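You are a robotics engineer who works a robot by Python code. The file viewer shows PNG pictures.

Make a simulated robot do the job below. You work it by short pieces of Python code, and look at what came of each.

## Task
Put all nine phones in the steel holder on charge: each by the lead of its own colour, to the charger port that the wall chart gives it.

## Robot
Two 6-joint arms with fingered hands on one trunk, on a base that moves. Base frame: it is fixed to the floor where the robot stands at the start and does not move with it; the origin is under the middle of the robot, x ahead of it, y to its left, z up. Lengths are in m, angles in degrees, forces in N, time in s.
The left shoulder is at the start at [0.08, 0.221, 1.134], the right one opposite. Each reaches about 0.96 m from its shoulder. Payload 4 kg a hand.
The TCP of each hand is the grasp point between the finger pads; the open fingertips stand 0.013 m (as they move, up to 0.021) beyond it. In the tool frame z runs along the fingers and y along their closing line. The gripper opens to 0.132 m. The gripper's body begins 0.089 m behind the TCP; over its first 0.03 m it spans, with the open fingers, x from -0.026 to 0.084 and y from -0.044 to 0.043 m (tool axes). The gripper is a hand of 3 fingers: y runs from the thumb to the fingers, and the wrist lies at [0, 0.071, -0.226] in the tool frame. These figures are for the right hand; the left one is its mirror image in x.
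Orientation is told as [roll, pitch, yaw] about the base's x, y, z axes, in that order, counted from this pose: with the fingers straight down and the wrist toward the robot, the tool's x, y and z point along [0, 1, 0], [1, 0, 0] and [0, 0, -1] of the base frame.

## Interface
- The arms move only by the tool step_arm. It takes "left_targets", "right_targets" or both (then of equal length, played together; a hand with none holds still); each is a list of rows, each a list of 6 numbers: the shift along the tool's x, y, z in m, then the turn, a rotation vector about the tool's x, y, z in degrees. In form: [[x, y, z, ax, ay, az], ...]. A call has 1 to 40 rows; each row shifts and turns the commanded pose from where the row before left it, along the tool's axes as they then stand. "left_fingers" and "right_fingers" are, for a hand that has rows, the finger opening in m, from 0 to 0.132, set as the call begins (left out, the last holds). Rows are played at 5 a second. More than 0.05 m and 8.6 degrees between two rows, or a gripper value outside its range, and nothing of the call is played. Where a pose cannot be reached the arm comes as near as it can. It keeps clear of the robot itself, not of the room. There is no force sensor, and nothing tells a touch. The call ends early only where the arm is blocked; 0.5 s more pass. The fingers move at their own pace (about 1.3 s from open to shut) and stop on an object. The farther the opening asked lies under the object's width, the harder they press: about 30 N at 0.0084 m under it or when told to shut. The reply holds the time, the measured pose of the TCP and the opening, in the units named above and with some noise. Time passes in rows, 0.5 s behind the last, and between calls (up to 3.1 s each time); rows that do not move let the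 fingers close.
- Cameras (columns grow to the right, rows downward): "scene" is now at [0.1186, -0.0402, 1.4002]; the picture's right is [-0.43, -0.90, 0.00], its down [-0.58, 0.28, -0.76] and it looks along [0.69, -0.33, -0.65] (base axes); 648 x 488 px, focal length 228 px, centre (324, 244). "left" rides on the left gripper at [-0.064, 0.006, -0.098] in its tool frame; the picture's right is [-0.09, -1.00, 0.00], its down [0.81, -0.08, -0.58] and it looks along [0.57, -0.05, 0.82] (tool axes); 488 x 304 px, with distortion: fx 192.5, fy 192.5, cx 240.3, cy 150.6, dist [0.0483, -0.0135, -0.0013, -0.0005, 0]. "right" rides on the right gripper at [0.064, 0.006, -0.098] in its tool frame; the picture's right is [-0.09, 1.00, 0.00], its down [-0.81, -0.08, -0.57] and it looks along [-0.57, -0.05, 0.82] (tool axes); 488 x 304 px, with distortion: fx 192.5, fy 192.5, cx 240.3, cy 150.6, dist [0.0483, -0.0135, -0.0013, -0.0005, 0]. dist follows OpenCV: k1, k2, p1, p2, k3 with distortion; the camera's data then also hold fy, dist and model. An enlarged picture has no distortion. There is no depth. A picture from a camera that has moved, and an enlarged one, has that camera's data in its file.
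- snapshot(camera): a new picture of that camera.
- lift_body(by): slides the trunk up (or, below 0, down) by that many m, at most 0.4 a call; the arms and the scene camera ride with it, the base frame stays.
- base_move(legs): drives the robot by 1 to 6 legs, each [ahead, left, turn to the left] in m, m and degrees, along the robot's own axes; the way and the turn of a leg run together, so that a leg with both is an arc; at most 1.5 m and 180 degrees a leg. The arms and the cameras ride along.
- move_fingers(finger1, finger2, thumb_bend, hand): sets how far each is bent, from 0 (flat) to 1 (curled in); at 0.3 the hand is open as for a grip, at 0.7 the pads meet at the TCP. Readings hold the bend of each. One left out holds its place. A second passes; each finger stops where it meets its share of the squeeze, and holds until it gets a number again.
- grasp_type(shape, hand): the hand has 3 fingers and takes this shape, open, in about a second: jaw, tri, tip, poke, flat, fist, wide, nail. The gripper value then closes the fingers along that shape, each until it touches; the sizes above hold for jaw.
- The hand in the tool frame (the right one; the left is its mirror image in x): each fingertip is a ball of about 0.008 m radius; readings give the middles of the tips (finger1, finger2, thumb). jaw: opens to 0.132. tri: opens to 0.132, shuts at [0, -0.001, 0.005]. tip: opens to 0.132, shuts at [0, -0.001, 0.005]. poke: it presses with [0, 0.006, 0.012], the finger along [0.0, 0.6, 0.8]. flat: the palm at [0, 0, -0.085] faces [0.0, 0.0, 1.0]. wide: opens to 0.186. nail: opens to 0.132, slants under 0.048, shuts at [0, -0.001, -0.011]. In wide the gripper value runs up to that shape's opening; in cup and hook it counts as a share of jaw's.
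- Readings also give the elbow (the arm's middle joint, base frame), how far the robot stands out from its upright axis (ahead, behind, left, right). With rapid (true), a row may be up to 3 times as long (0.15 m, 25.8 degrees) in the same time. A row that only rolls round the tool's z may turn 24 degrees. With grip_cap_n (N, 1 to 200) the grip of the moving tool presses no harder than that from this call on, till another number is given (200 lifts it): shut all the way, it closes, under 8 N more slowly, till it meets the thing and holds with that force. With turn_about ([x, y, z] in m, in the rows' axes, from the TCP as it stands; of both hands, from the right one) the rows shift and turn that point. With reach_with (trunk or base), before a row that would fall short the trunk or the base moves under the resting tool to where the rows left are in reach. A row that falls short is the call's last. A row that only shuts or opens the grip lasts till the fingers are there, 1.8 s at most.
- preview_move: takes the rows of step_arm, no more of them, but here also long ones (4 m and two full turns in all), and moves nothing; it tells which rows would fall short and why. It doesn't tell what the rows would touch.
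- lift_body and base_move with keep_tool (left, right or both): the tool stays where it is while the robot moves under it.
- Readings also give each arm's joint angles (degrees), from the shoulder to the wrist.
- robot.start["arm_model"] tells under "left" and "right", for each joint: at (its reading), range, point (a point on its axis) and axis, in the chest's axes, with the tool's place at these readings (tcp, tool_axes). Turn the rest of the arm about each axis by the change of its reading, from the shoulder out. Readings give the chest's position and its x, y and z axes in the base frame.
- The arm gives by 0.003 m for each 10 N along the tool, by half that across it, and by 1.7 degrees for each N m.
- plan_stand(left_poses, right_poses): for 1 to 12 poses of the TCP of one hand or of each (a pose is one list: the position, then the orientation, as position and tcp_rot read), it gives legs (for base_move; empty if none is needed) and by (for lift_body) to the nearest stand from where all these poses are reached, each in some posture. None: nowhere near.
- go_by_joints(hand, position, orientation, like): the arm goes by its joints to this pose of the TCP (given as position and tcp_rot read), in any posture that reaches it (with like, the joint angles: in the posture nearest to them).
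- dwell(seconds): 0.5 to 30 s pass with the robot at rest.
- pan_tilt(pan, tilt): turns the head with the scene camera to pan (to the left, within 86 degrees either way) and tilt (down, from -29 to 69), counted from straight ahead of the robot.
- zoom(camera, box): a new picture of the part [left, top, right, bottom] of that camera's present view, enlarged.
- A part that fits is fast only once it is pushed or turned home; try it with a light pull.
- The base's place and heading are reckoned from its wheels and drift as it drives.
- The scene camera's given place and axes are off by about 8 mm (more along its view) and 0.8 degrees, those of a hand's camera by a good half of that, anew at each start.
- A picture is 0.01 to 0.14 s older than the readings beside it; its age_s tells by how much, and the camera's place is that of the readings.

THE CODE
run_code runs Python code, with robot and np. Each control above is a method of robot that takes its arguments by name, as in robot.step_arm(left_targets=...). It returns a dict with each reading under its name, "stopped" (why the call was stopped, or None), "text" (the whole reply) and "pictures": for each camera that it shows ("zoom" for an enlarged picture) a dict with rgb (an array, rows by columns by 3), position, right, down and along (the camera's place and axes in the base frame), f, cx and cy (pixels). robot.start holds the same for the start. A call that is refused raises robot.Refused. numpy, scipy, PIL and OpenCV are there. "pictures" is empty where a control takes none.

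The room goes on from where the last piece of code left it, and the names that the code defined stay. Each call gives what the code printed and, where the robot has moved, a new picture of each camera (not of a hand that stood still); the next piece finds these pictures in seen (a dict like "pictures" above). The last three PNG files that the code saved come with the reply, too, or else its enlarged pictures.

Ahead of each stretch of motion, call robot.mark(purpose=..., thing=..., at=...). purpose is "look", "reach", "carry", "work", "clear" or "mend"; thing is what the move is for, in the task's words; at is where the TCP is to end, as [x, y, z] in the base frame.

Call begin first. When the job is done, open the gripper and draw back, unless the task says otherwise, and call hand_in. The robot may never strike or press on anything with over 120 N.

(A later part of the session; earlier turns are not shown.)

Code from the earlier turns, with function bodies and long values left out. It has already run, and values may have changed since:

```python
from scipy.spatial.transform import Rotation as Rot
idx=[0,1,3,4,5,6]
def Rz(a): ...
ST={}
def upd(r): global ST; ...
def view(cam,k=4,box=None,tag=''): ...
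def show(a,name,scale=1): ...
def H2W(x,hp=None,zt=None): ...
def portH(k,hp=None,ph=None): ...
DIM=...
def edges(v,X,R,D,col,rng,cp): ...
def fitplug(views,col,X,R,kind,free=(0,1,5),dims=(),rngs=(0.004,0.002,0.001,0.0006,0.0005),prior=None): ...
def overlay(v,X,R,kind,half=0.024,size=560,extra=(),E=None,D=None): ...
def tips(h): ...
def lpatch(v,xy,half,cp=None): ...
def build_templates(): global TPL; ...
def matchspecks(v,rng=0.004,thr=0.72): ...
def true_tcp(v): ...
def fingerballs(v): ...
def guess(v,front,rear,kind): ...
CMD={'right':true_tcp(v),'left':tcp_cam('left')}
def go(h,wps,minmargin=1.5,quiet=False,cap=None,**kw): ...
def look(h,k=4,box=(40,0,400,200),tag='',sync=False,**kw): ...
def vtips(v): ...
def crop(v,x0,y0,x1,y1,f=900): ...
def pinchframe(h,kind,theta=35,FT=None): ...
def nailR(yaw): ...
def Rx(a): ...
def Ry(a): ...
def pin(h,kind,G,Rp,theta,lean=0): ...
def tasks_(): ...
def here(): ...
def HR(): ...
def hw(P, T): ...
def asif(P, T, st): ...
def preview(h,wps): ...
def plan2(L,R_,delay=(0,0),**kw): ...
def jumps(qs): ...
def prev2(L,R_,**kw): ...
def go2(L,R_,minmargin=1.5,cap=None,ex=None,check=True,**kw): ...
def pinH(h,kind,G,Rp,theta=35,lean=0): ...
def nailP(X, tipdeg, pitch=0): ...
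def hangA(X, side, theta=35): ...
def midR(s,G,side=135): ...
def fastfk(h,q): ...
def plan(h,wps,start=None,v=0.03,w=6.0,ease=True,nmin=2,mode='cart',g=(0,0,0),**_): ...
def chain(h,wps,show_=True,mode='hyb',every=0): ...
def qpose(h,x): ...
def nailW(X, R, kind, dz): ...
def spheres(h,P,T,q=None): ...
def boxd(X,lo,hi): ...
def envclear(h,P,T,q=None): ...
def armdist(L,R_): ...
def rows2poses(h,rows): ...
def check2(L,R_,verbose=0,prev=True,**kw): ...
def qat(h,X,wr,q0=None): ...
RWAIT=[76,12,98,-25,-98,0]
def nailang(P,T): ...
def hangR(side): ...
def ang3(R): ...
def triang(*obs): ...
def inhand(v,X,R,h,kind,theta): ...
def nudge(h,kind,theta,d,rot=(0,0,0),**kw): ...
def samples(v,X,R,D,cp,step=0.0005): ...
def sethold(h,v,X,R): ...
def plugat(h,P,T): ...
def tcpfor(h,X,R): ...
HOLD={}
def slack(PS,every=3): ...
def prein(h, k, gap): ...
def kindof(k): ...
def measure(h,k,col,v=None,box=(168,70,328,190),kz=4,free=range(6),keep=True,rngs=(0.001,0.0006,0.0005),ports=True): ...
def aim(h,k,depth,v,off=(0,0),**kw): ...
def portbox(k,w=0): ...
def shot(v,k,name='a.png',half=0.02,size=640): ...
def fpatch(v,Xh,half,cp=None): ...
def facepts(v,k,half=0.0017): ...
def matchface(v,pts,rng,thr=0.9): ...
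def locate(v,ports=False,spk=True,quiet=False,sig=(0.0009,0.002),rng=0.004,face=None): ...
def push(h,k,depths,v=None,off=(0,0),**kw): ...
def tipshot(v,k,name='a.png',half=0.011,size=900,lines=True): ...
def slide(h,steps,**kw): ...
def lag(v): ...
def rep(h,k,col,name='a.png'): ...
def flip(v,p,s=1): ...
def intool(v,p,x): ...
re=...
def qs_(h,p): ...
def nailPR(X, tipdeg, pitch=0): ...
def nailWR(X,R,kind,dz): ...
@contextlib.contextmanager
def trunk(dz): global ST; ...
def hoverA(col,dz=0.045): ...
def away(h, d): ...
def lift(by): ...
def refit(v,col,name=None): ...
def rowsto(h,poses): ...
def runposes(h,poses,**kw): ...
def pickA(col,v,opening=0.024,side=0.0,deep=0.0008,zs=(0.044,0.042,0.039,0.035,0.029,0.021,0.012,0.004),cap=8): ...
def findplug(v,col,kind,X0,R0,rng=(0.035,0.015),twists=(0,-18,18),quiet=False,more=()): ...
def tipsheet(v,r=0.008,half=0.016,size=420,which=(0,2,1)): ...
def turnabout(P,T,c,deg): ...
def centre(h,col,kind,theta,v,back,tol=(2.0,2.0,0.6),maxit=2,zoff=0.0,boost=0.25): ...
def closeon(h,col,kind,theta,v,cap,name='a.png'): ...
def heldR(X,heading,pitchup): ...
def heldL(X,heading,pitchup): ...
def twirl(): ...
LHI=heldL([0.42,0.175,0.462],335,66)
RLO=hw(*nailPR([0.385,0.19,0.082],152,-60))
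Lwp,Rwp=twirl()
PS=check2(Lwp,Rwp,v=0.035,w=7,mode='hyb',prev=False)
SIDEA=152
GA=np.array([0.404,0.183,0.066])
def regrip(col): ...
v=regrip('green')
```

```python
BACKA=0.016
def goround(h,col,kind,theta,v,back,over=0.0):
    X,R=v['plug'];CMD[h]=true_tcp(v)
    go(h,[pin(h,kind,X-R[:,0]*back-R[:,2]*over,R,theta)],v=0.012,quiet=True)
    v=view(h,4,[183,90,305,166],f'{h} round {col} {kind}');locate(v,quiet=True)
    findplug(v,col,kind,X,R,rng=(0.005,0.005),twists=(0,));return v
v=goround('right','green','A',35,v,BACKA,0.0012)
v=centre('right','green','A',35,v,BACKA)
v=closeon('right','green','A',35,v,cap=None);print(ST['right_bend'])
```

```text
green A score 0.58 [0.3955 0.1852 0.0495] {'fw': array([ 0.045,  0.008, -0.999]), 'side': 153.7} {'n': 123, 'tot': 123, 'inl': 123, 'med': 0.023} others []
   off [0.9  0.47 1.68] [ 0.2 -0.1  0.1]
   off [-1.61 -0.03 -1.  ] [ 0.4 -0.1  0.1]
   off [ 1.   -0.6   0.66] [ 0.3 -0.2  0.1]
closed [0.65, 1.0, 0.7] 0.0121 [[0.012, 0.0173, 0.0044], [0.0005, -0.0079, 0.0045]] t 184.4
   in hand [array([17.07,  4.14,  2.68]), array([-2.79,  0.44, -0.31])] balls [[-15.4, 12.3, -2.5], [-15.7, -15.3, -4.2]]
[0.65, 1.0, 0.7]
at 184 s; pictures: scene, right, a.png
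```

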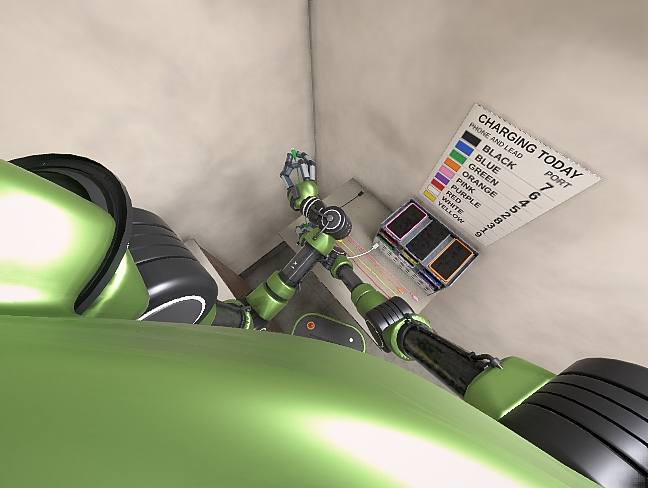

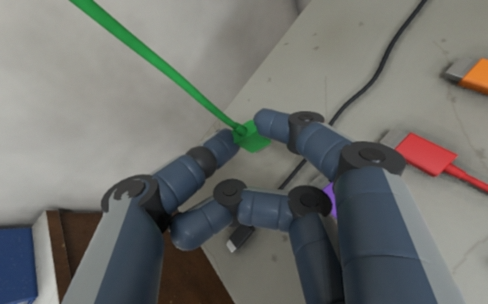

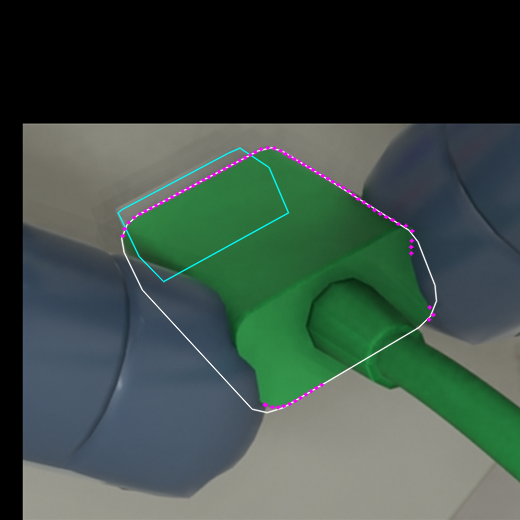

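```python
PINCH={'A':((0.012,0.0155,0.004),(0,-0.0095,0.004)),'C':((0.0122,0.0135,0.0038),(0,-0.0083,0.0038))}
def peek(h,col,kind,X,R,rng=0.005,quiet=True):
    v=view(h,4,[183,95,305,171],f'{h} round {col} {kind}');locate(v,quiet=True)
    findplug(v,col,kind,X,R,rng=(rng,rng),twists=(0,),quiet=quiet);return v
def centre(h,col,kind,theta,v,back,maxit=3,zoff=-0.4,ztol=0.55):
    for it in range(maxit+1):
        X,R=v['plug'];e,r=inhand(v,X,R,h,kind,theta);e=e-[back*1000,0,zoff];print('   off',e.round(2),r.round(1))
        if (np.abs(e)<(2.2,2.5,ztol)).all() and abs(r[0])<4 or it==maxit: return v
        e=np.where(np.abs(e)>(1.2,1.2,0),e,0)*[1,1,0.85]
        nudge(h,kind,theta,e,np.where(np.abs(r)>2,r,0),quiet=True)
        v=peek(h,col,kind,X,R)
robot.mark(purpose='mend',thing='green lead, charger-end plug',at=CMD['right'][0].round(3).tolist())
X,R=v['plug']
upd(robot.move_fingers(finger1=0.6,thumb_bend=0.6,hand='right'));print(ST['right_bend'],ST['right_fingertips'])
v=peek('right','green','A',X,R,0.007,False)
v=centre('right','green','A',35,v,BACKA)
def closeon(h,col,kind,theta,v,cap,name='a.png'):
    X,R=v['plug']
    if cap: upd(robot.step_arm(**{h+'_targets':[[0]*6]},grip_cap_n=cap))
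    upd(robot.move_fingers(finger1=0.76,thumb_bend=0.76,hand=h))
    print('closed',ST[h+'_bend'],ST[h+'_gripper_width'],np.array(ST[h+'_fingertips'])[[0,2]].tolist(),'t',ST['t'])
    v=view(h,6,[203,110,284,161],f'{h} pinch {col} {kind}');P,T=locate(v,quiet=True)
    X,R=findplug(v,col,kind,X,R,rng=(0.004,0.006),twists=(0,),quiet=True);sethold(h,v,X,R)
    print('   in hand',[a.round(2) for a in inhand(v,X,R,h,kind,theta)],'balls',((vtips(v)-X)@R*1000).round(1)[[0,2]].tolist())
    show(overlay(v,X,R,kind,size=480,half=0.018,E=v['E']),name,1);return v
v=closeon('right','green','A',35,v,cap=None)
```

```text
[0.59, 1.0, 0.59] [[0.012, 0.0264, 0.0046], [-0.0118, -0.0221, -0.0439], [-0.0001, -0.0259, 0.0041]]
   green A score 0.57 [0.3944 0.1849 0.0491] {'fw': array([ 0.045,  0.008, -0.999]), 'side': 154.4} {'n': 123, 'tot': 124, 'inl': 123, 'med': 0.024} others []
   off [-0.05  0.82  2.35] [-0.4 -0.   0.1]
   off [0.15 0.33 1.43] [ 0.9 -0.1  0.3]
   off [ 0.7   1.12 -1.06] [ 1.  -0.2  0.4]
   off [ 0.56  1.15 -1.34] [ 0.9 -0.1  0.3]
closed [0.64, 1.0, 0.72] 0.0122 [[0.0122, 0.0185, 0.0057], [0.0006, -0.006, 0.0025]] t 188.5
   in hand [array([18.46,  3.54,  0.41]), array([-5.64, -1.14, -0.63])] balls [[-16.7, 13.0, 0.5], [-18.4, -14.3, 0.4]]
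at 189 s; pictures: scene, a.png
```

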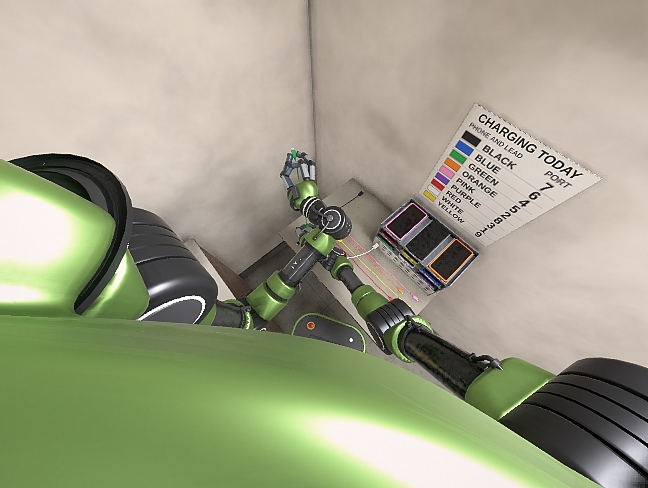

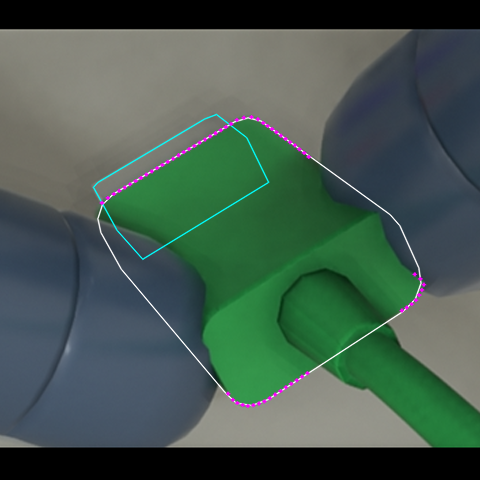

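```python
vPG=v
def pvw(h,wps,**kw):
    rows,mg,qs=plan(h,wps,start=CMD[h],v=0.048,w=8.3,ease=False,mode='hyb')
    rows=rows.tolist()
    if len(rows)>40:
        ps=list(zip(*plan.last));ps=ps[1::2]+[ps[-1]];rows,_=rowsto(h,ps)
    t=robot.preview_move(**{h+'_targets':rows})['text'].split('\n')[0]
    m=re.search(r'\(row (\d+): ([^;]*)',t);return (f'row {m.group(1)}/{len(rows)} {m.group(2)}' if m else t[:60]),round(min(mg))
mid=[qat('left',(0.46,0.28,0.3),(-20,-100,40),[10,0,110]),hw(*pinH('left','C',[0.36,0.36,0.06],Rz(85)@Ry(45),40))]
for u in (0.17,0.08,0.0,-0.06):
    for pit,w_,h_ in ((35,0.325,-0.018),(55,0.325,-0.04),(70,0.32,-0.06)):
        p=hw(*pinH('left','C',[u,w_,h_],Rz(75)@Ry(pit),40));p0=(p[0]+[0,0,0.04],p[1])
        try: print(u,pit,qs_('left',p),pvw('left',mid+[p0,p]),{k:round(b*1000) for k,b in envclear('left',*p).items() if k in('table','desk')})
        except Exception as e: print(u,pit,e)
```

```text
0.17 35 'tuple' object has no attribute 'search'
0.17 55 'tuple' object has no attribute 'search'
0.17 70 'tuple' object has no attribute 'search'
0.08 35 'tuple' object has no attribute 'search'
0.08 55 'tuple' object has no attribute 'search'
0.08 70 'tuple' object has no attribute 'search'
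0.0 35 'tuple' object has no attribute 'search'
0.0 55 'tuple' object has no attribute 'search'
0.0 70 'tuple' object has no attribute 'search'
-0.06 35 'tuple' object has no attribute 'search'
-0.06 55 'tuple' object has no attribute 'search'
-0.06 70 'tuple' object has no attribute 'search'
at 189 s; pictures: scene
```

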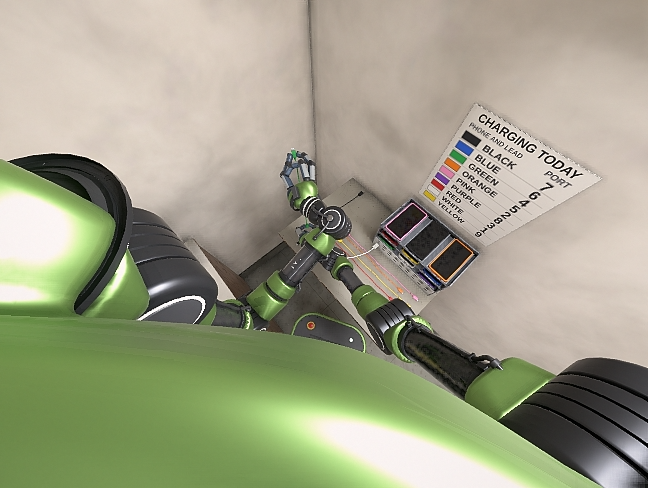

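```python
import re as regex
def sub(h,wps,n):
    plan(h,wps,start=CMD[h],v=0.048,w=8.3,ease=False,mode='hyb');ps=list(zip(*plan.last));k=np.unique(np.linspace(0,len(ps)-1,n+1).round().astype(int)[1:]);return rowsto(h,[ps[i] for i in k])[0]
Rout=sub('right',[qat('right',(0.27,0.17,0.16),(90,-42,25)),qpose('right',[8,-17,128,42,-88,10]),qpose('right',[42,-10,128,0,-100,0]),qpose('right',RWAIT)],16)
def pvw(wps):
    L=sub('left',wps,22);Z=[[0.]*6]
    t=robot.preview_move(left_targets=Z*len(Rout)+L,right_targets=Rout+Z*len(L))['text'].split('\n')[0]
    m=regex.search(r'(\w+) hand would.*?\(row (\d+): ([^;]*)',t);return (f'{m.group(1)} row {m.group(2)}/{len(L)+len(Rout)} {m.group(3)}' if m else t[:30])
for u in (0.17,0.08,0.0,-0.06):
    for pit,w_,h_ in ((35,0.325,-0.018),(55,0.325,-0.04),(70,0.32,-0.06)):
        p=hw(*pinH('left','C',[u,w_,h_],Rz(75)@Ry(pit),40));p0=(p[0]+[0,0,0.04],p[1])
        try: print(u,pit,qs_('left',p),pvw(mid+[p0,p]),{k:round(b*1000) for k,b in envclear('left',*p).items() if k in('table','desk')})
        except Exception as e: print(u,pit,e)
```

```text
0.17 35 [-12, -19, 91, 38, -82, 78] every row is in reach {'table': 17, 'desk': 223}
0.17 55 [3, -24, 86, 50, -77, 47] every row is in reach {'table': 25, 'desk': 165}
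0.17 70 [18, -22, 74, 58, -81, 20] left row 36/38 the arm would meet the robot's body {'table': 27, 'desk': 135}
0.08 35 [-35, -21, 92, 40, -67, 96] every row is in reach {'table': 17, 'desk': 243}
0.08 55 [-29, -28, 88, 59, -53, 64] left row 34/38 the arm would meet the robot's body {'table': 25, 'desk': 187}
0.08 70 [-21, -27, 76, 80, -53, 29] left row 34/38 the arm would meet the robot's body {'table': 27, 'desk': 138}
0.0 35 [-55, -18, 90, 38, -56, 113] every row is in reach {'table': 17, 'desk': 259}
0.0 55 [-59, -25, 87, 56, -31, 86] every row is in reach {'table': 25, 'desk': 207}
0.0 70 [-64, -25, 75, 111, -20, 26] left row 32/38 the arm would meet the robot's body {'table': 27, 'desk': 148}
-0.06 35 [-66, -13, 87, 35, -50, 125] every row is in reach {'table': 17, 'desk': 266}
-0.06 55 [-75, -20, 84, 42, -21, 110] every row is in reach {'table': 25, 'desk': 221}
-0.06 70 [-82, -20, 73, 157, -8, -10] left row 29/38 the arm would meet the robot's body {'table': 27, 'desk': 169}
at 189 s; pictures: scene
```

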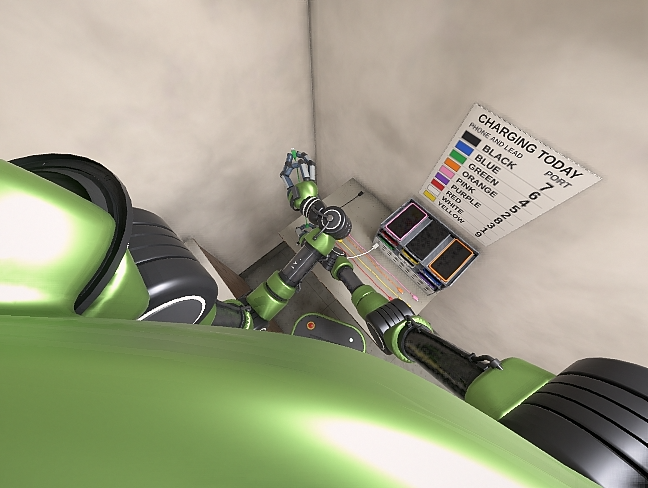

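```python
def transfer(k,uC):
    u=portH(k)[0];Rin=prein('right',k,0.018)
    R_=[qat('right',(0.33,0.17,0.125),(88,-42,5),[-45,5,65]),qat('right',(0.13+u*0.65,0.125,0.115),(25,-80,8),[-40,5,65]),tcpfor('right',H2W(portH(k)+[0.004,0.04,0.035]),HR()@Rz(-92)@Rx(6)),Rin]
    L=[qat('left',(0.42,0.21,0.36),(-55,-98,32),[-20,0,120]),qat('left',(0.2+uC*0.6,0.26,0.21),(-10,-102,62),[0,0,110]),heldL([uC,0.31,0.07],80,-20)]
    return L,R_
Lwp,Rwp=transfer('p4',0.26);print(qs_('left',Lwp[-1]),qs_('right',Rwp[-1]))
PS=check2(Lwp,Rwp,verbose=5,v=0.033,w=6.5,mode='hyb');slack(PS,4)
```

```text
[-4, -9, 98, 30, -104, 95] [-28, -4, 83, -26, -99, 6]
  left 26 rows margin 11 jump 5 {'wall': (348, 0), 'holder': (217, 22), 'table': (83, 25), 'desk': (283, 2)} end q [  -4.   -9.   98.   30. -104.   95.]
  right 26 rows margin 15 jump 8 {'wall': (227, 25), 'holder': (32, 25), 'table': (28, 25), 'desk': (313, 0)} end q [-28.  -4.  83. -26. -99.   6.]
  arms apart mm 73 at row 6 end 123
    0 (array([0.41, 0.19, 0.45]), array([-26.,  -9., 119., -82., -96.,  15.])) (array([0.39, 0.19, 0.07]), array([-45.,  15.,  43., 128., -33.,  -8.])) 96
    5 (array([0.42, 0.21, 0.37]), array([-23., -12., 122., -57., -98.,  31.])) (array([0.33, 0.17, 0.12]), array([-37.,   2.,  70.,  89., -42.,   5.])) 75
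    10 (array([0.39, 0.24, 0.28]), array([ -19.,  -15.,  124.,  -30., -100.,   48.])) (array([0.24, 0.15, 0.12]), array([-26.,  -8.,  88.,  53., -62.,   7.])) 84
    15 (array([0.35, 0.26, 0.2 ]), array([ -14.,  -16.,  121.,   -5., -102.,   65.])) (array([0.14, 0.12, 0.11]), array([-23., -13., 103.,  20., -83.,   8.])) 120
    20 (array([0.3 , 0.29, 0.13]), array([  -8.,  -13.,  111.,   16., -104.,   82.])) (array([0.05, 0.08, 0.09]), array([-27., -12., 102., -11., -98.,   8.])) 151
    25 (array([0.25, 0.3 , 0.08]), array([  -4.,   -9.,   98.,   30., -104.,   95.])) (array([0.02, 0.04, 0.03]), array([-28.,  -4.,  83., -26., -99.,   6.])) 123
   ['every row is in reach']
    0 A [0.39 0.18 0.08] (160, -88, -1) C [0.41 0.18 0.43] (336, 65, -2) dist 0.348
    4 A [0.35 0.17 0.14] (191, -73, 15) C [0.41 0.19 0.37] (344, 49, -20) dist 0.245
    8 A [0.28 0.16 0.14] (224, -53, 37) C [0.4  0.21 0.31] (359, 27, -37) dist 0.209
    12 A [0.2  0.15 0.13] (242, -37, 47) C [0.37 0.24 0.24] (22, 5, -42) dist 0.216
    16 A [0.13 0.13 0.12] (255, -20, 39) C [0.33 0.25 0.18] (46, -12, -34) dist 0.248
    20 A [0.06 0.09 0.09] (265, -6, 18) C [0.3  0.27 0.13] (66, -22, -18) dist 0.295
    24 A [0.03 0.06 0.04] (270, 0, 1) C [0.26 0.28 0.08] (79, -20, -1) dist 0.319
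    25 A [0.03 0.06 0.03] (270, 0, 0) C [0.26 0.28 0.08] (80, -20, 0) dist 0.321
at 189 s; pictures: scene
```

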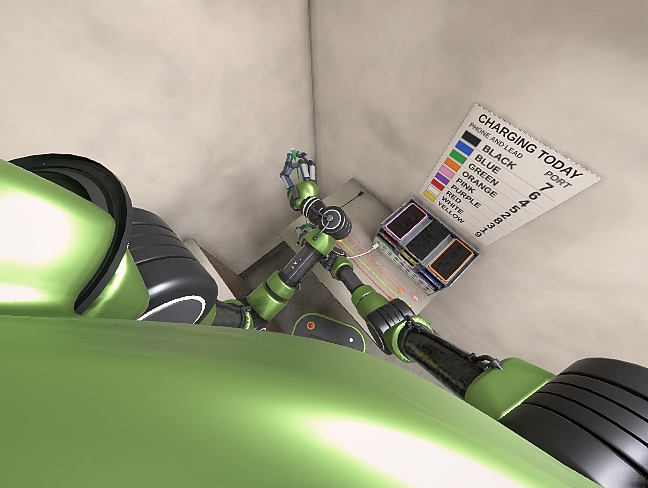

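```python
def transfer(k,uC,wC=0.30):
    u=portH(k)[0];Rin=prein('right',k,0.016)
    R_=[qat('right',(0.33,0.17,0.125),(88,-42,5),[-45,5,65]),qat('right',(0.13+u*0.65,0.125,0.115),(25,-80,8),[-40,5,65]),tcpfor('right',H2W(portH(k)+[0.004,0.04,0.035]),HR()@Rz(-92)@Rx(6)),Rin]
    L=[qat('left',(0.42,0.21,0.36),(-55,-98,32),[-20,0,120]),qat('left',(0.2+uC*0.6,0.26,0.21),(-10,-102,62),[0,0,110]),heldL([uC,wC,0.07],80,-20)]
    return L,R_
CMD['right']=true_tcp(vPG);Lwp,Rwp=transfer('p4',0.245)
robot.mark(purpose='carry',thing='green lead, charger-end plug to port 4',at=Rwp[-1][0].round(3).tolist())
go2(Lwp,Rwp,v=0.033,w=6.5,mode='hyb');print(ST['left_gripper_width'],ST['right_gripper_width'])
FACE=None;v=measure('right','p4','green');FACE=facepts(v,'p4');print(len(FACE));shot(v,'p4',half=0.025)
```

```text
left 26 rows; margin 12 reading-cmd [0.2 3.2 1. ] [ 0.33 -0.17 -0.27] chest 1.5825 t 194.2
right 26 rows; margin 15 reading-cmd [ 1.5 -3.6 -1.2] [-0.02 -0.22  0.14] chest 1.5825 t 194.2
0.0091 0.0121
locate right green p4 2 ['p2', 'p4', 'white'] 0 med 0.08 dv [-1.84  0.44 -0.24] [-0.02  0.07 -0.06] sd [0.15 0.27 0.1 ]
   tip in/left/up mm [-15.48   0.2   -0.49] roll/pitch-down/yaw [ 0.9  1.1 -0.5] | slip [-2.29  0.16  0.78] [ 0.7  1.2 -0.7] {'n': 61, 'tot': 61, 'inl': 61, 'med': 0.033}
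32
at 194 s; pictures: scene, right, left, a.png
```

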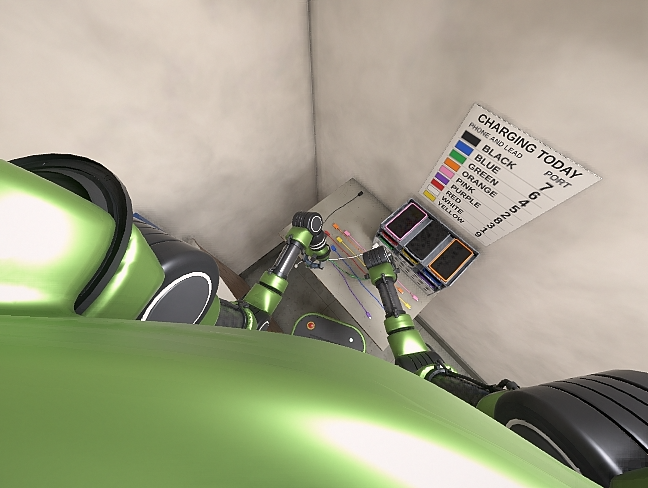

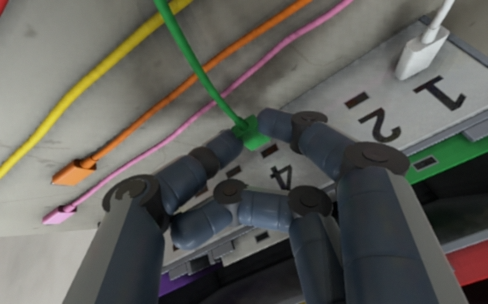

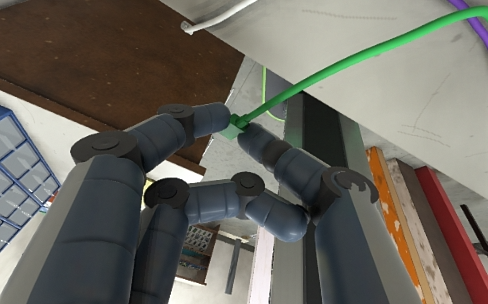

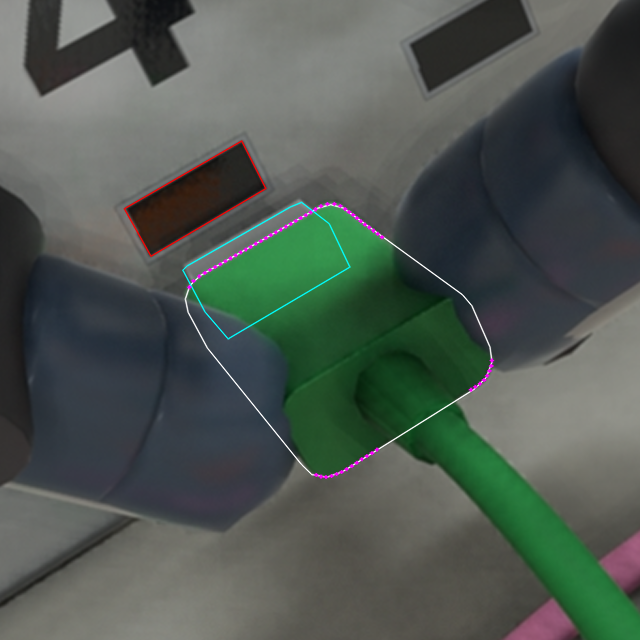

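```python
AX={}
def axprior(h,kind,v,theta):
    P,T=true_tcp(v);B,g=pinchframe(h,kind,theta);F=T@B;o=P+T@g
    return lambda X,R:np.full(40,((X-o)@F[:,0]*1000-AX[h])*0.03)
TH={'A':35,'C':40}
def measure(h,k,col,v=None,box=(20,0,400,290),kz=4,keep=True,rngs=(0.001,0.0006,0.0005),ports=True,seated=False):
    kind=kindof(k)
    if h=='left' and box==(20,0,400,290): box=(88,0,468,290)
    v=v or view(h,kz,list(box),f'{h} {col} {k}');P,T=locate(v,ports=ports,face=FACE,quiet=True)
    X0,R0_=plugat(h,P,T);Rp=HR()@Rz(-90);O=H2W(portH(k))
    if seated:  # the tip is in the port, so the axis passes through the port's mouth
        def pr(X,R):
            m=X+R[:,0]*((O-X)@Rp[:,0])/(R[:,0]@Rp[:,0]);return np.r_[np.full(40,(m-O)[2]*1000*0.08),np.full(10,(m-O)@Rp[:,1]*1000*0.05)]
    else: pr=axprior(h,kind,v,TH[kind])
    X,R,D,info=fitplug([v],col,X0,R0_,kind,free=range(6),rngs=rngs,prior=pr)
    dX=R0_.T@(X-X0)*1000;dR=np.degrees(Rot.from_matrix(R0_.T@R).as_rotvec())
    if keep: sethold(h,v,X,R)
    e=Rp.T@(X+R[:,0]*DIM[kind]['tl']-O)*1000;a=np.degrees(Rot.from_matrix(Rp.T@R).as_rotvec())
    v['plug']=(X,R);v['E']=fitplug.E[0];v['tip']=e;v['ang']=a;v['lag']=lag(v)
    print('   tip in/left/up',e.round(2),'ang',a.round(1),'| slip',dX.round(1),dR.round(1),'lag',v['lag'],'n',info['inl'],info['n'],'loc sd',v['sd'].round(2))
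    return v
AX['right']=17.3
v=measure('right','p4','green',v=v)
aim('right','p4',-0.0025,v,quiet=True)
v=measure('right','p4','green');shot(v,'p4')
```

```text
tip in/left/up [-14.54  -0.01  -0.79] ang [ 1.   0.4 -0.4] | slip [ 0.9 -0.2 -0.4] [ 0.  -0.7  0. ] lag [-2.85 -0.02  1.15] n 63 65 loc sd [0.1  0.21 0.04]
   tip in/left/up [-2.6  -1.23  0.17] ang [ 0.1  0.1 -0.5] | slip [-0. -0.  0.] [ 0.  -0.1 -0.1] lag [ 0.12  1.01 -0.2 ] n 64 65 loc sd [0.19 0.23 0.1 ]
at 195 s; pictures: scene, right, a.png
```

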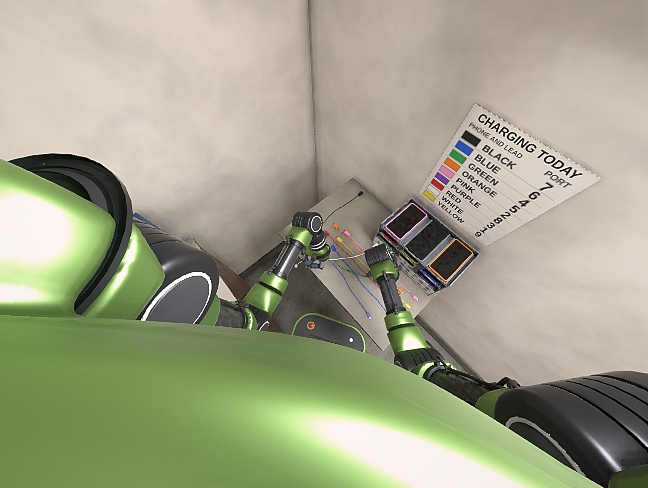

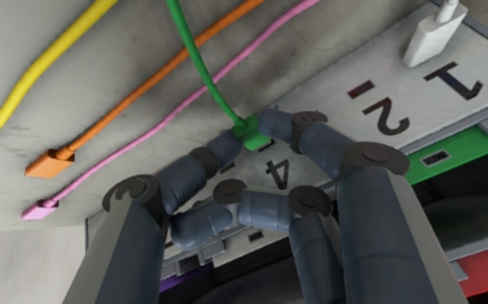

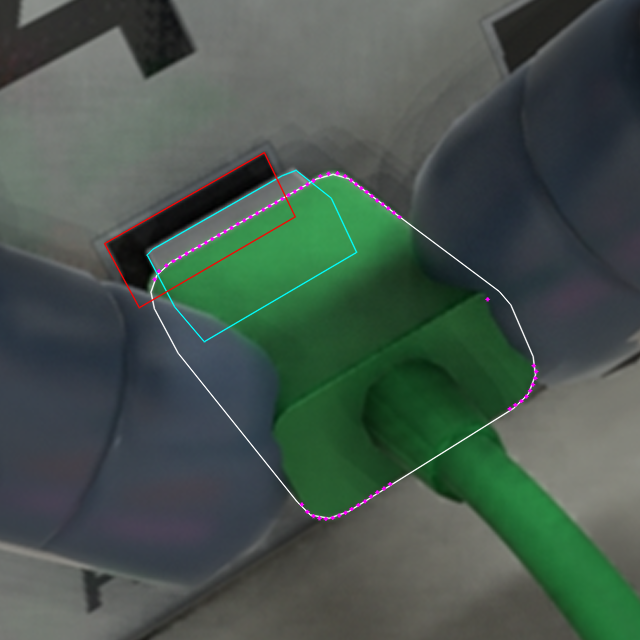

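```python
def push(h,k,depths,v=None,ramp=0.0,**kw):
    kind=kindof(k);Rp=HR()@Rz(-90)
    if v is not None: CMD[h]=true_tcp(v)
    runposes(h,[tcpfor(h,H2W(portH(k))+Rp@[d/1000-DIM[kind]['tl'],ramp*max(0,d-2)/1000,0],Rp) for d in depths],**kw)
def rep(h,k,col,name='a.png',seated=True):
    v=measure(h,k,col,seated=seated);X,R=v['plug'];print('   balls',((vtips(v)-X)@R*1000).round(1)[[0,2]].tolist(),'t',ST['t'])
    if name: show(np.hstack([overlay(v,X,R,kindof(k),half=0.02,size=480,E=v['E'],extra=[portbox(k)]),tipshot(v,k,size=480,lines=False)]),name,1)
    return v
robot.mark(purpose='work',thing='green lead, charger-end plug into port 4',at=prein('right','p4',-0.009)[0].round(3).tolist())
push('right','p4',[-2.0,-0.5,1.5,3.5,5.5,7.5],v,ramp=0.1)
v=rep('right','p4','green')
```

```text
tip in/left/up [ 2.73 -0.12  0.39] ang [-0.2 -3.5 -0.6] | slip [ 0.2 -0.6  0.6] [-0.2 -3.8 -0.8] lag [4.91 0.05 0.68] n 64 64 loc sd [0.19 0.22 0.09]
   balls [[-15.9, 13.2, 0.2], [-16.8, -14.1, 0.5]] t 196.7
at 197 s; pictures: scene, right, a.png
```

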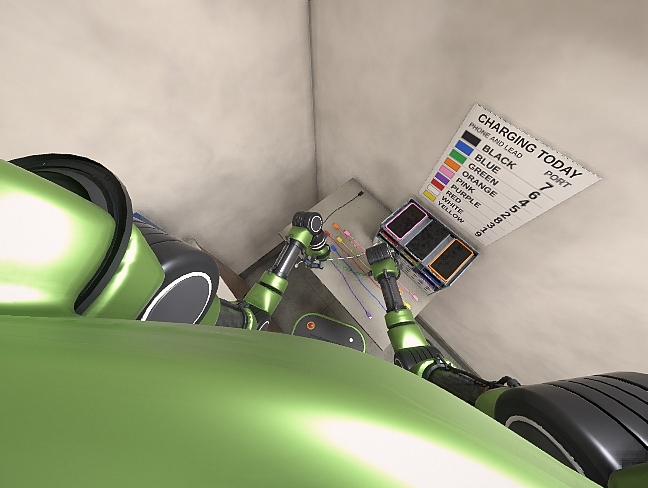

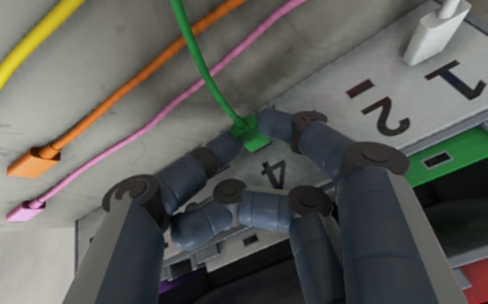

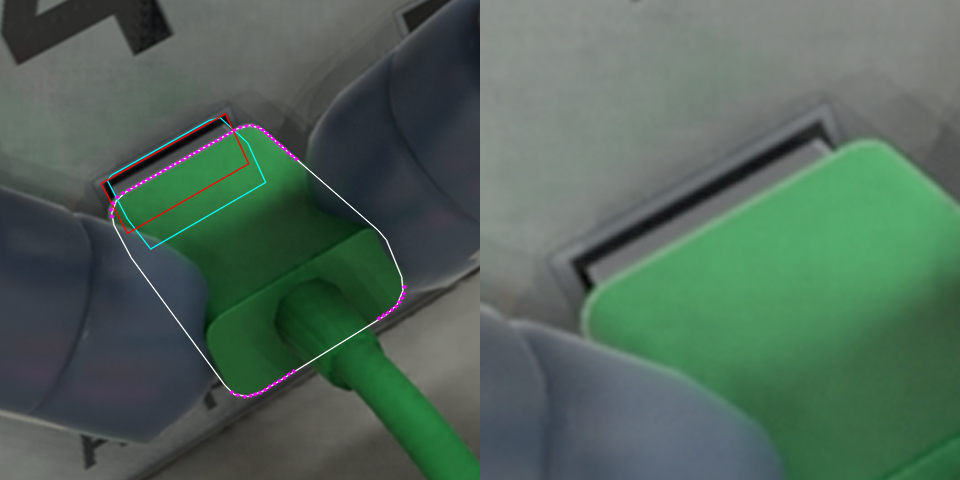

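```python
slide('right',[(0,0,0.9),(0,0,0.9)])
v=rep('right','p4','green')
```

```text
slide [(0, 0, 0.9), (0, 0, 0.9)] stopped None opening 0.0118 t 197.2
   tip in/left/up [ 3.24 -0.08  0.28] ang [ 0.1 -3.   0.2] | slip [ 0.2  0.1 -0.4] [0.3 0.5 0.8] lag [4.65 0.19 2.13] n 56 58 loc sd [0.18 0.21 0.09]
   balls [[-17.3, 12.5, 2.3], [-17.2, -13.9, 0.8]] t 197.2
at 197 s; pictures: scene, a.png
```

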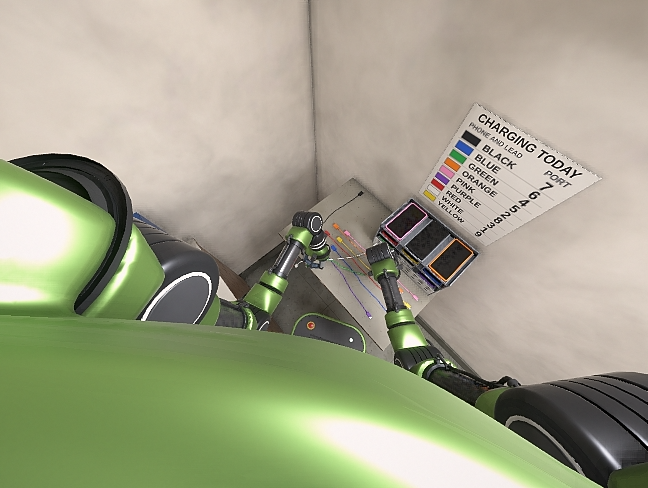

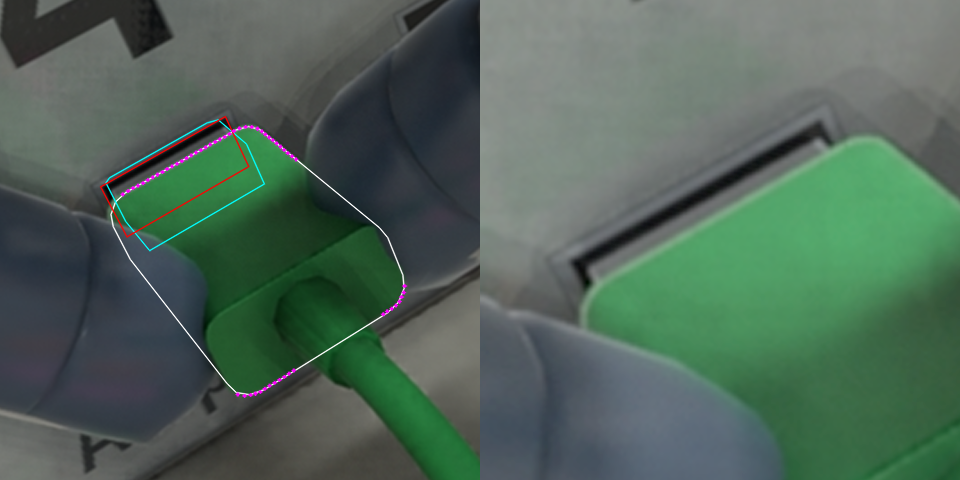

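```python
slide('right',[(1,0,0.4),(1,0,0.3)])
v=rep('right','p4','green')
```

```text
slide [(1, 0, 0.4), (1, 0, 0.3)] stopped None opening 0.0118 t 197.8
   tip in/left/up [ 4.09 -0.26  0.12] ang [ 0.1  0.2 -0. ] | slip [-0.4 -0.  -0.9] [-0.   3.1 -0.2] lag [5.5  0.3  1.53] n 56 56 loc sd [0.19 0.21 0.1 ]
   balls [[-17.1, 12.5, 2.4], [-16.9, -13.9, 0.8]] t 197.8
at 198 s; pictures: scene, a.png
```

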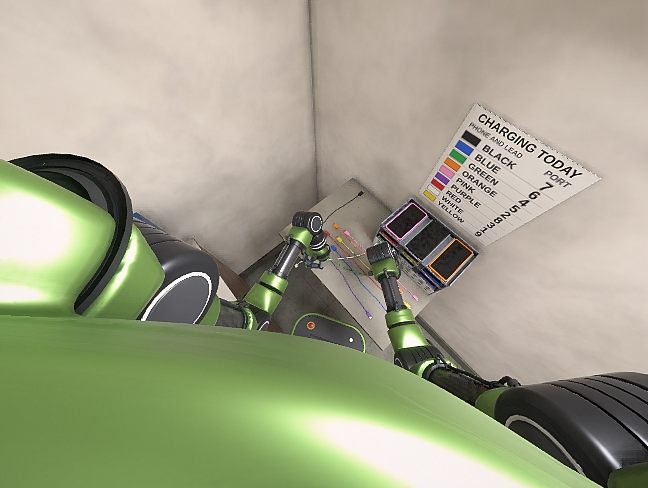

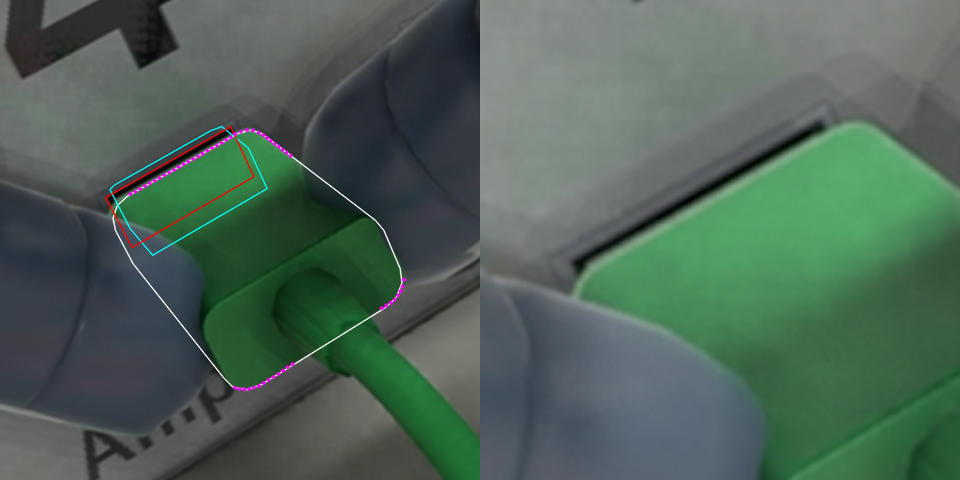

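```python
slide('right',[(1.4,0.1,0),(1.3,0.1,0),(1.3,0.1,0)])
v=rep('right','p4','green')
```

```text
slide [(1.4, 0.1, 0), (1.3, 0.1, 0), (1.3, 0.1, 0)] stopped None opening 0.0118 t 198.7
   tip in/left/up [ 9.01 -0.18 -0.13] ang [ 0.4  1.5 -0.4] | slip [ 0.5 -0.3 -0.8] [ 0.3  1.2 -0.5] lag [5.02 0.15 0.71] n 52 55 loc sd [0.12 0.2  0.05]
   balls [[-17.7, 12.7, 2.8], [-17.2, -13.7, 1.3]] t 198.7
at 199 s; pictures: scene, right, a.png
```

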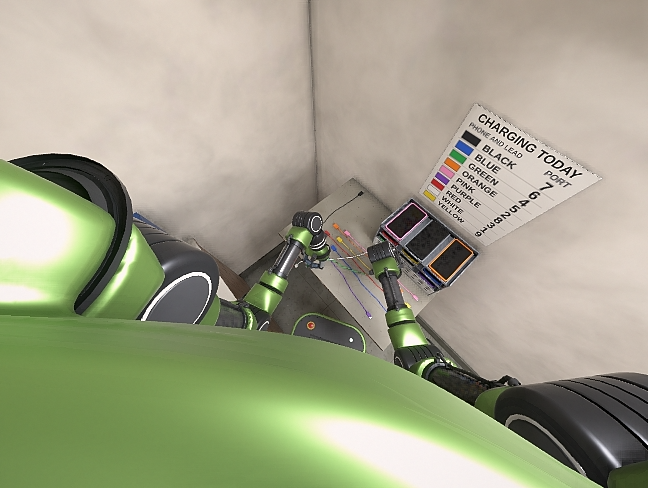

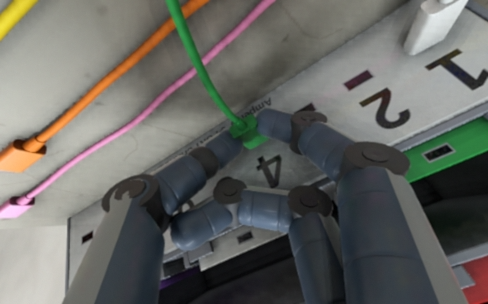

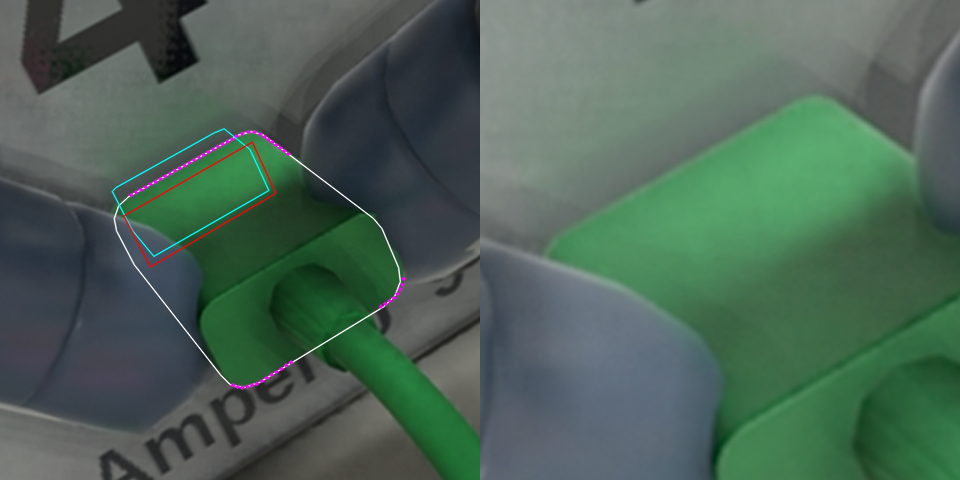

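```python
slide('right',[(1,0,0),(-2.5,-0.2,-0.6),(-3,-0.3,-0.7),(-2.7,-0.2,-0.4)])
v=rep('right','p4','green',name=None)
vs=view('scene',4,(280,200,420,310),'green');show(vs['rgb'],'a.png',1.2)
vl=look('left',4,(183,95,305,171),'L hold');X,R=findplug(vl,'green','C',*plugat('left',*true_tcp(vl)),rng=(0.003,0.003),twists=(0,));print([a.round(1) for a in inhand(vl,X,R,'left','C',40)])
```

```text
slide [(1, 0, 0), (-2.5, -0.2, -0.6), (-3, -0.3, -0.7), (-2.7, -0.2, -0.4)] stopped None opening 0.0119 t 200.0
   tip in/left/up [8.7  0.12 0.33] ang [ 0.5 -1.8  0.2] | slip [1.2 0.5 1.2] [-0.  -2.8  0.9] lag [-0.6  -0.3   0.48] n 54 55 loc sd [0.18 0.22 0.1 ]
   balls [[-18.1, 12.8, 1.0], [-18.6, -14.0, 1.0]] t 200.0
locate L hold 0 [] 0 med None dv [0. 0. 0.] [0. 0. 0.] sd [0.9 0.9 0.9]
   true-cmd mm [1.36 1.85 1.63] [ 0.34 -0.15 -0.08]
   green C score 0.24 [0.2464 0.3014 0.0726] {'fw': array([ 0.144,  0.939, -0.313]), 'side': 79.9} {'n': 21, 'tot': 34, 'inl': 21, 'med': 0.011} others []
[array([13.9, -1.1,  0.3]), array([ 2.5, -2.7, -0.7])]
at 200 s; pictures: scene, a.png
```

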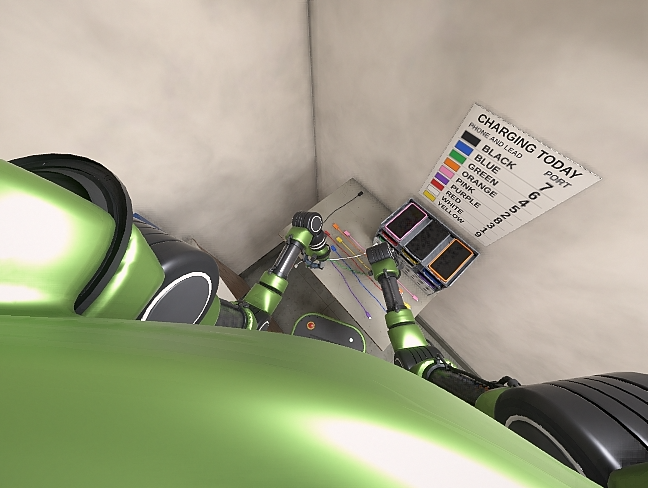

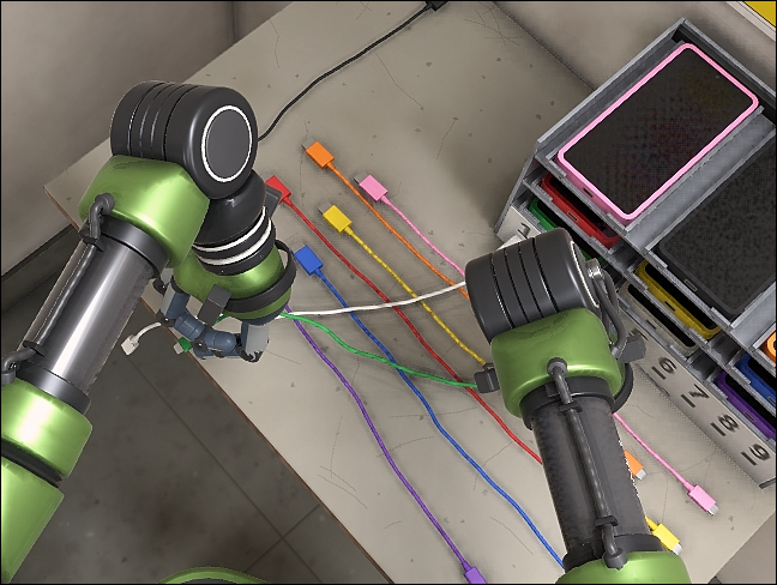

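```python
slide('right',[(-1.5,0,0)])
v=rep('right','p4','green',name=None)
sethold('left',vl,X,R)
def parkpose(uC,heading=80,droop=22,wC=0.333,hC=-0.008): return heldL([uC,wC,hC],heading,-droop)
def leave(k,col_next):
    u=portH(k)[0]
    return [away('right',(0.0005,0.009,0.032)),qat('right',(0.12+u*0.6,0.10,0.13),(-28,-90,-35),[-35,0,90]),hoverA(col_next)]
Lpk=parkpose(0.205);Lwp=[(Lpk[0]+[0,0,0.025],Lpk[1]),Lpk];print(qs_('left',Lpk))
PS=check2(Lwp,leave('p4','orange')[:1],v=0.025,w=6,mode='hyb')
```

```text
slide [(-1.5, 0, 0)] stopped None opening 0.0119 t 200.4
   tip in/left/up [8.48 0.06 0.44] ang [ 0.2 -2.6 -0.7] | slip [ 0.4 -0.2  0.3] [-0.3 -0.7 -0.7] lag [-1.48 -0.59  0.78] n 52 54 loc sd [0.18 0.21 0.1 ]
   balls [[-18.6, 12.7, 1.1], [-18.8, -14.1, 0.9]] t 200.4
[-11, -14, 91, 31, -87, 91]
  left 7 rows margin 13 jump 4 {'wall': (380, 0), 'holder': (205, 0), 'table': (12, 6), 'desk': (255, 6)} end q [-11. -14.  91.  31. -87.  91.]
  right 7 rows margin 12 jump 2 {'wall': (205, 0), 'holder': (10, 0), 'table': (31, 0), 'desk': (470, 6)} end q [ -27.   -4.   88.  -28. -103.    1.]
  arms apart mm 118 at row 0 end 132
   ['every row is in reach']
at 200 s; pictures: scene, 1088_zoom.png, 1089_zoom.png, 1090_zoom.png
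```

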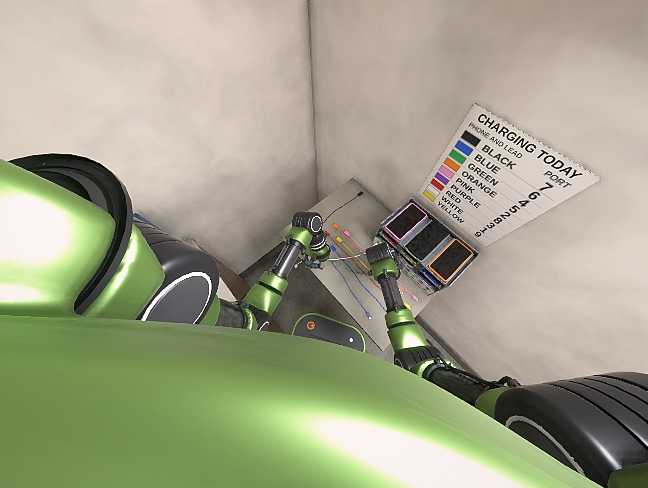

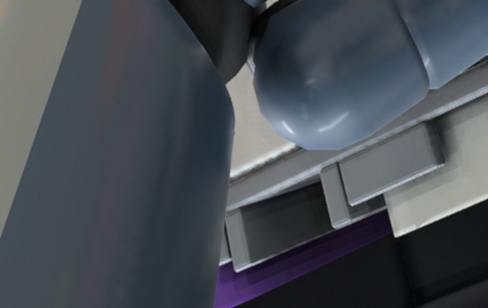

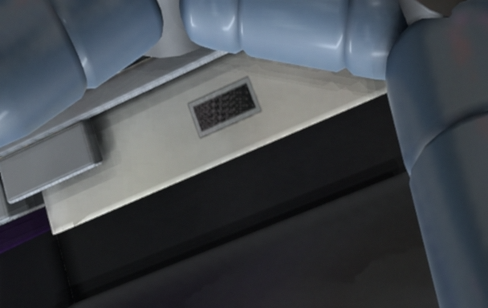

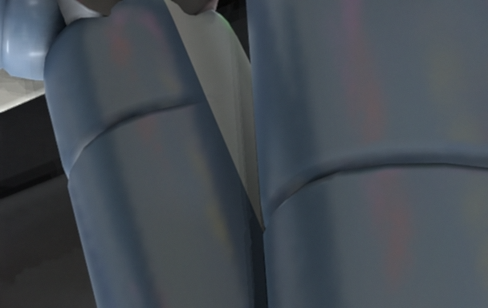

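```python
robot.mark(purpose='clear',thing='green lead, charger-end plug',at=away('right',(0.0005,0.009,0.032))[0].round(3).tolist())
upd(robot.move_fingers(finger1=0.615,thumb_bend=0.65,hand='right'));print(ST['right_bend'],ST['right_fingertips'])
v=rep('right','p4','green',name=None);X,R=v['plug']
X1,R1,D,info=fitplug([v],'green',X,R,'A',free=range(6),rngs=(0.001,0.0006,0.0005));print('free fit',((X1-H2W(portH('p4')))@HR()@Rz(-90)*1000).round(2),info)
robot.mark(purpose='carry',thing='green lead, phone-end plug to the table edge',at=Lpk[0].round(3).tolist())
go2(Lwp,leave('p4','orange')[:1],v=0.025,w=6,mode='hyb')
upd(robot.move_fingers(finger1=0.6,thumb_bend=0.6,hand='left'))
v=look('right',4,(160,40,330,170),'R above p4',ports=True)
X1,R1,D,info=fitplug([v],'green',X,R,'A',free=range(6),rngs=(0.002,0.001,0.0006,0.0005));print('free fit',((X1-H2W(portH('p4')))@HR()@Rz(-90)*1000).round(2),info)
vs=view('scene',4,(280,200,420,310),'green');show(vs['rgb'],'a.png',1.2)
```

```text
[0.61, 1.0, 0.65] [[0.0116, 0.0237, 0.0047], [-0.0118, -0.0221, -0.0439], [-0.0002, -0.0178, 0.005]]
   tip in/left/up [8.34 0.14 0.52] ang [ 0.6 -3.1  0.1] | slip [3.1 0.3 0.2] [ 0.4 -0.7  0.5] lag [ 1.66 -0.28  0.99] n 96 103 loc sd [0.17 0.22 0.07]
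   balls [[-19.0, 17.4, 3.2], [-24.2, -24.8, -4.1]] t 201.4
free fit [-0.87  0.18  0.12] {'n': 103, 'tot': 105, 'inl': 97, 'med': 0.019}
left 7 rows; margin 13 reading-cmd [ 1.1  1.6 -0.4] [0.62 0.01 0.03] chest 1.582 t 203.4
right 7 rows; margin 12 reading-cmd [ 2.2  0.5 -1.6] [ 0.22 -0.07  0.07] chest 1.582 t 203.4
locate R above p4 0 ['p3'] 0 med 0.01 dv [-1.36 -0.26  0.15] [ 0.01 -0.04 -0.01] sd [0.38 0.39 0.86]
   true-cmd mm [ 0.78  0.38 -1.49] [ 0.09 -0.03 -0.11]
free fit [ 3.28 -0.59 -2.21] {'n': 144, 'tot': 144, 'inl': 125, 'med': 0.023}
at 205 s; pictures: scene, right, left, a.png
```

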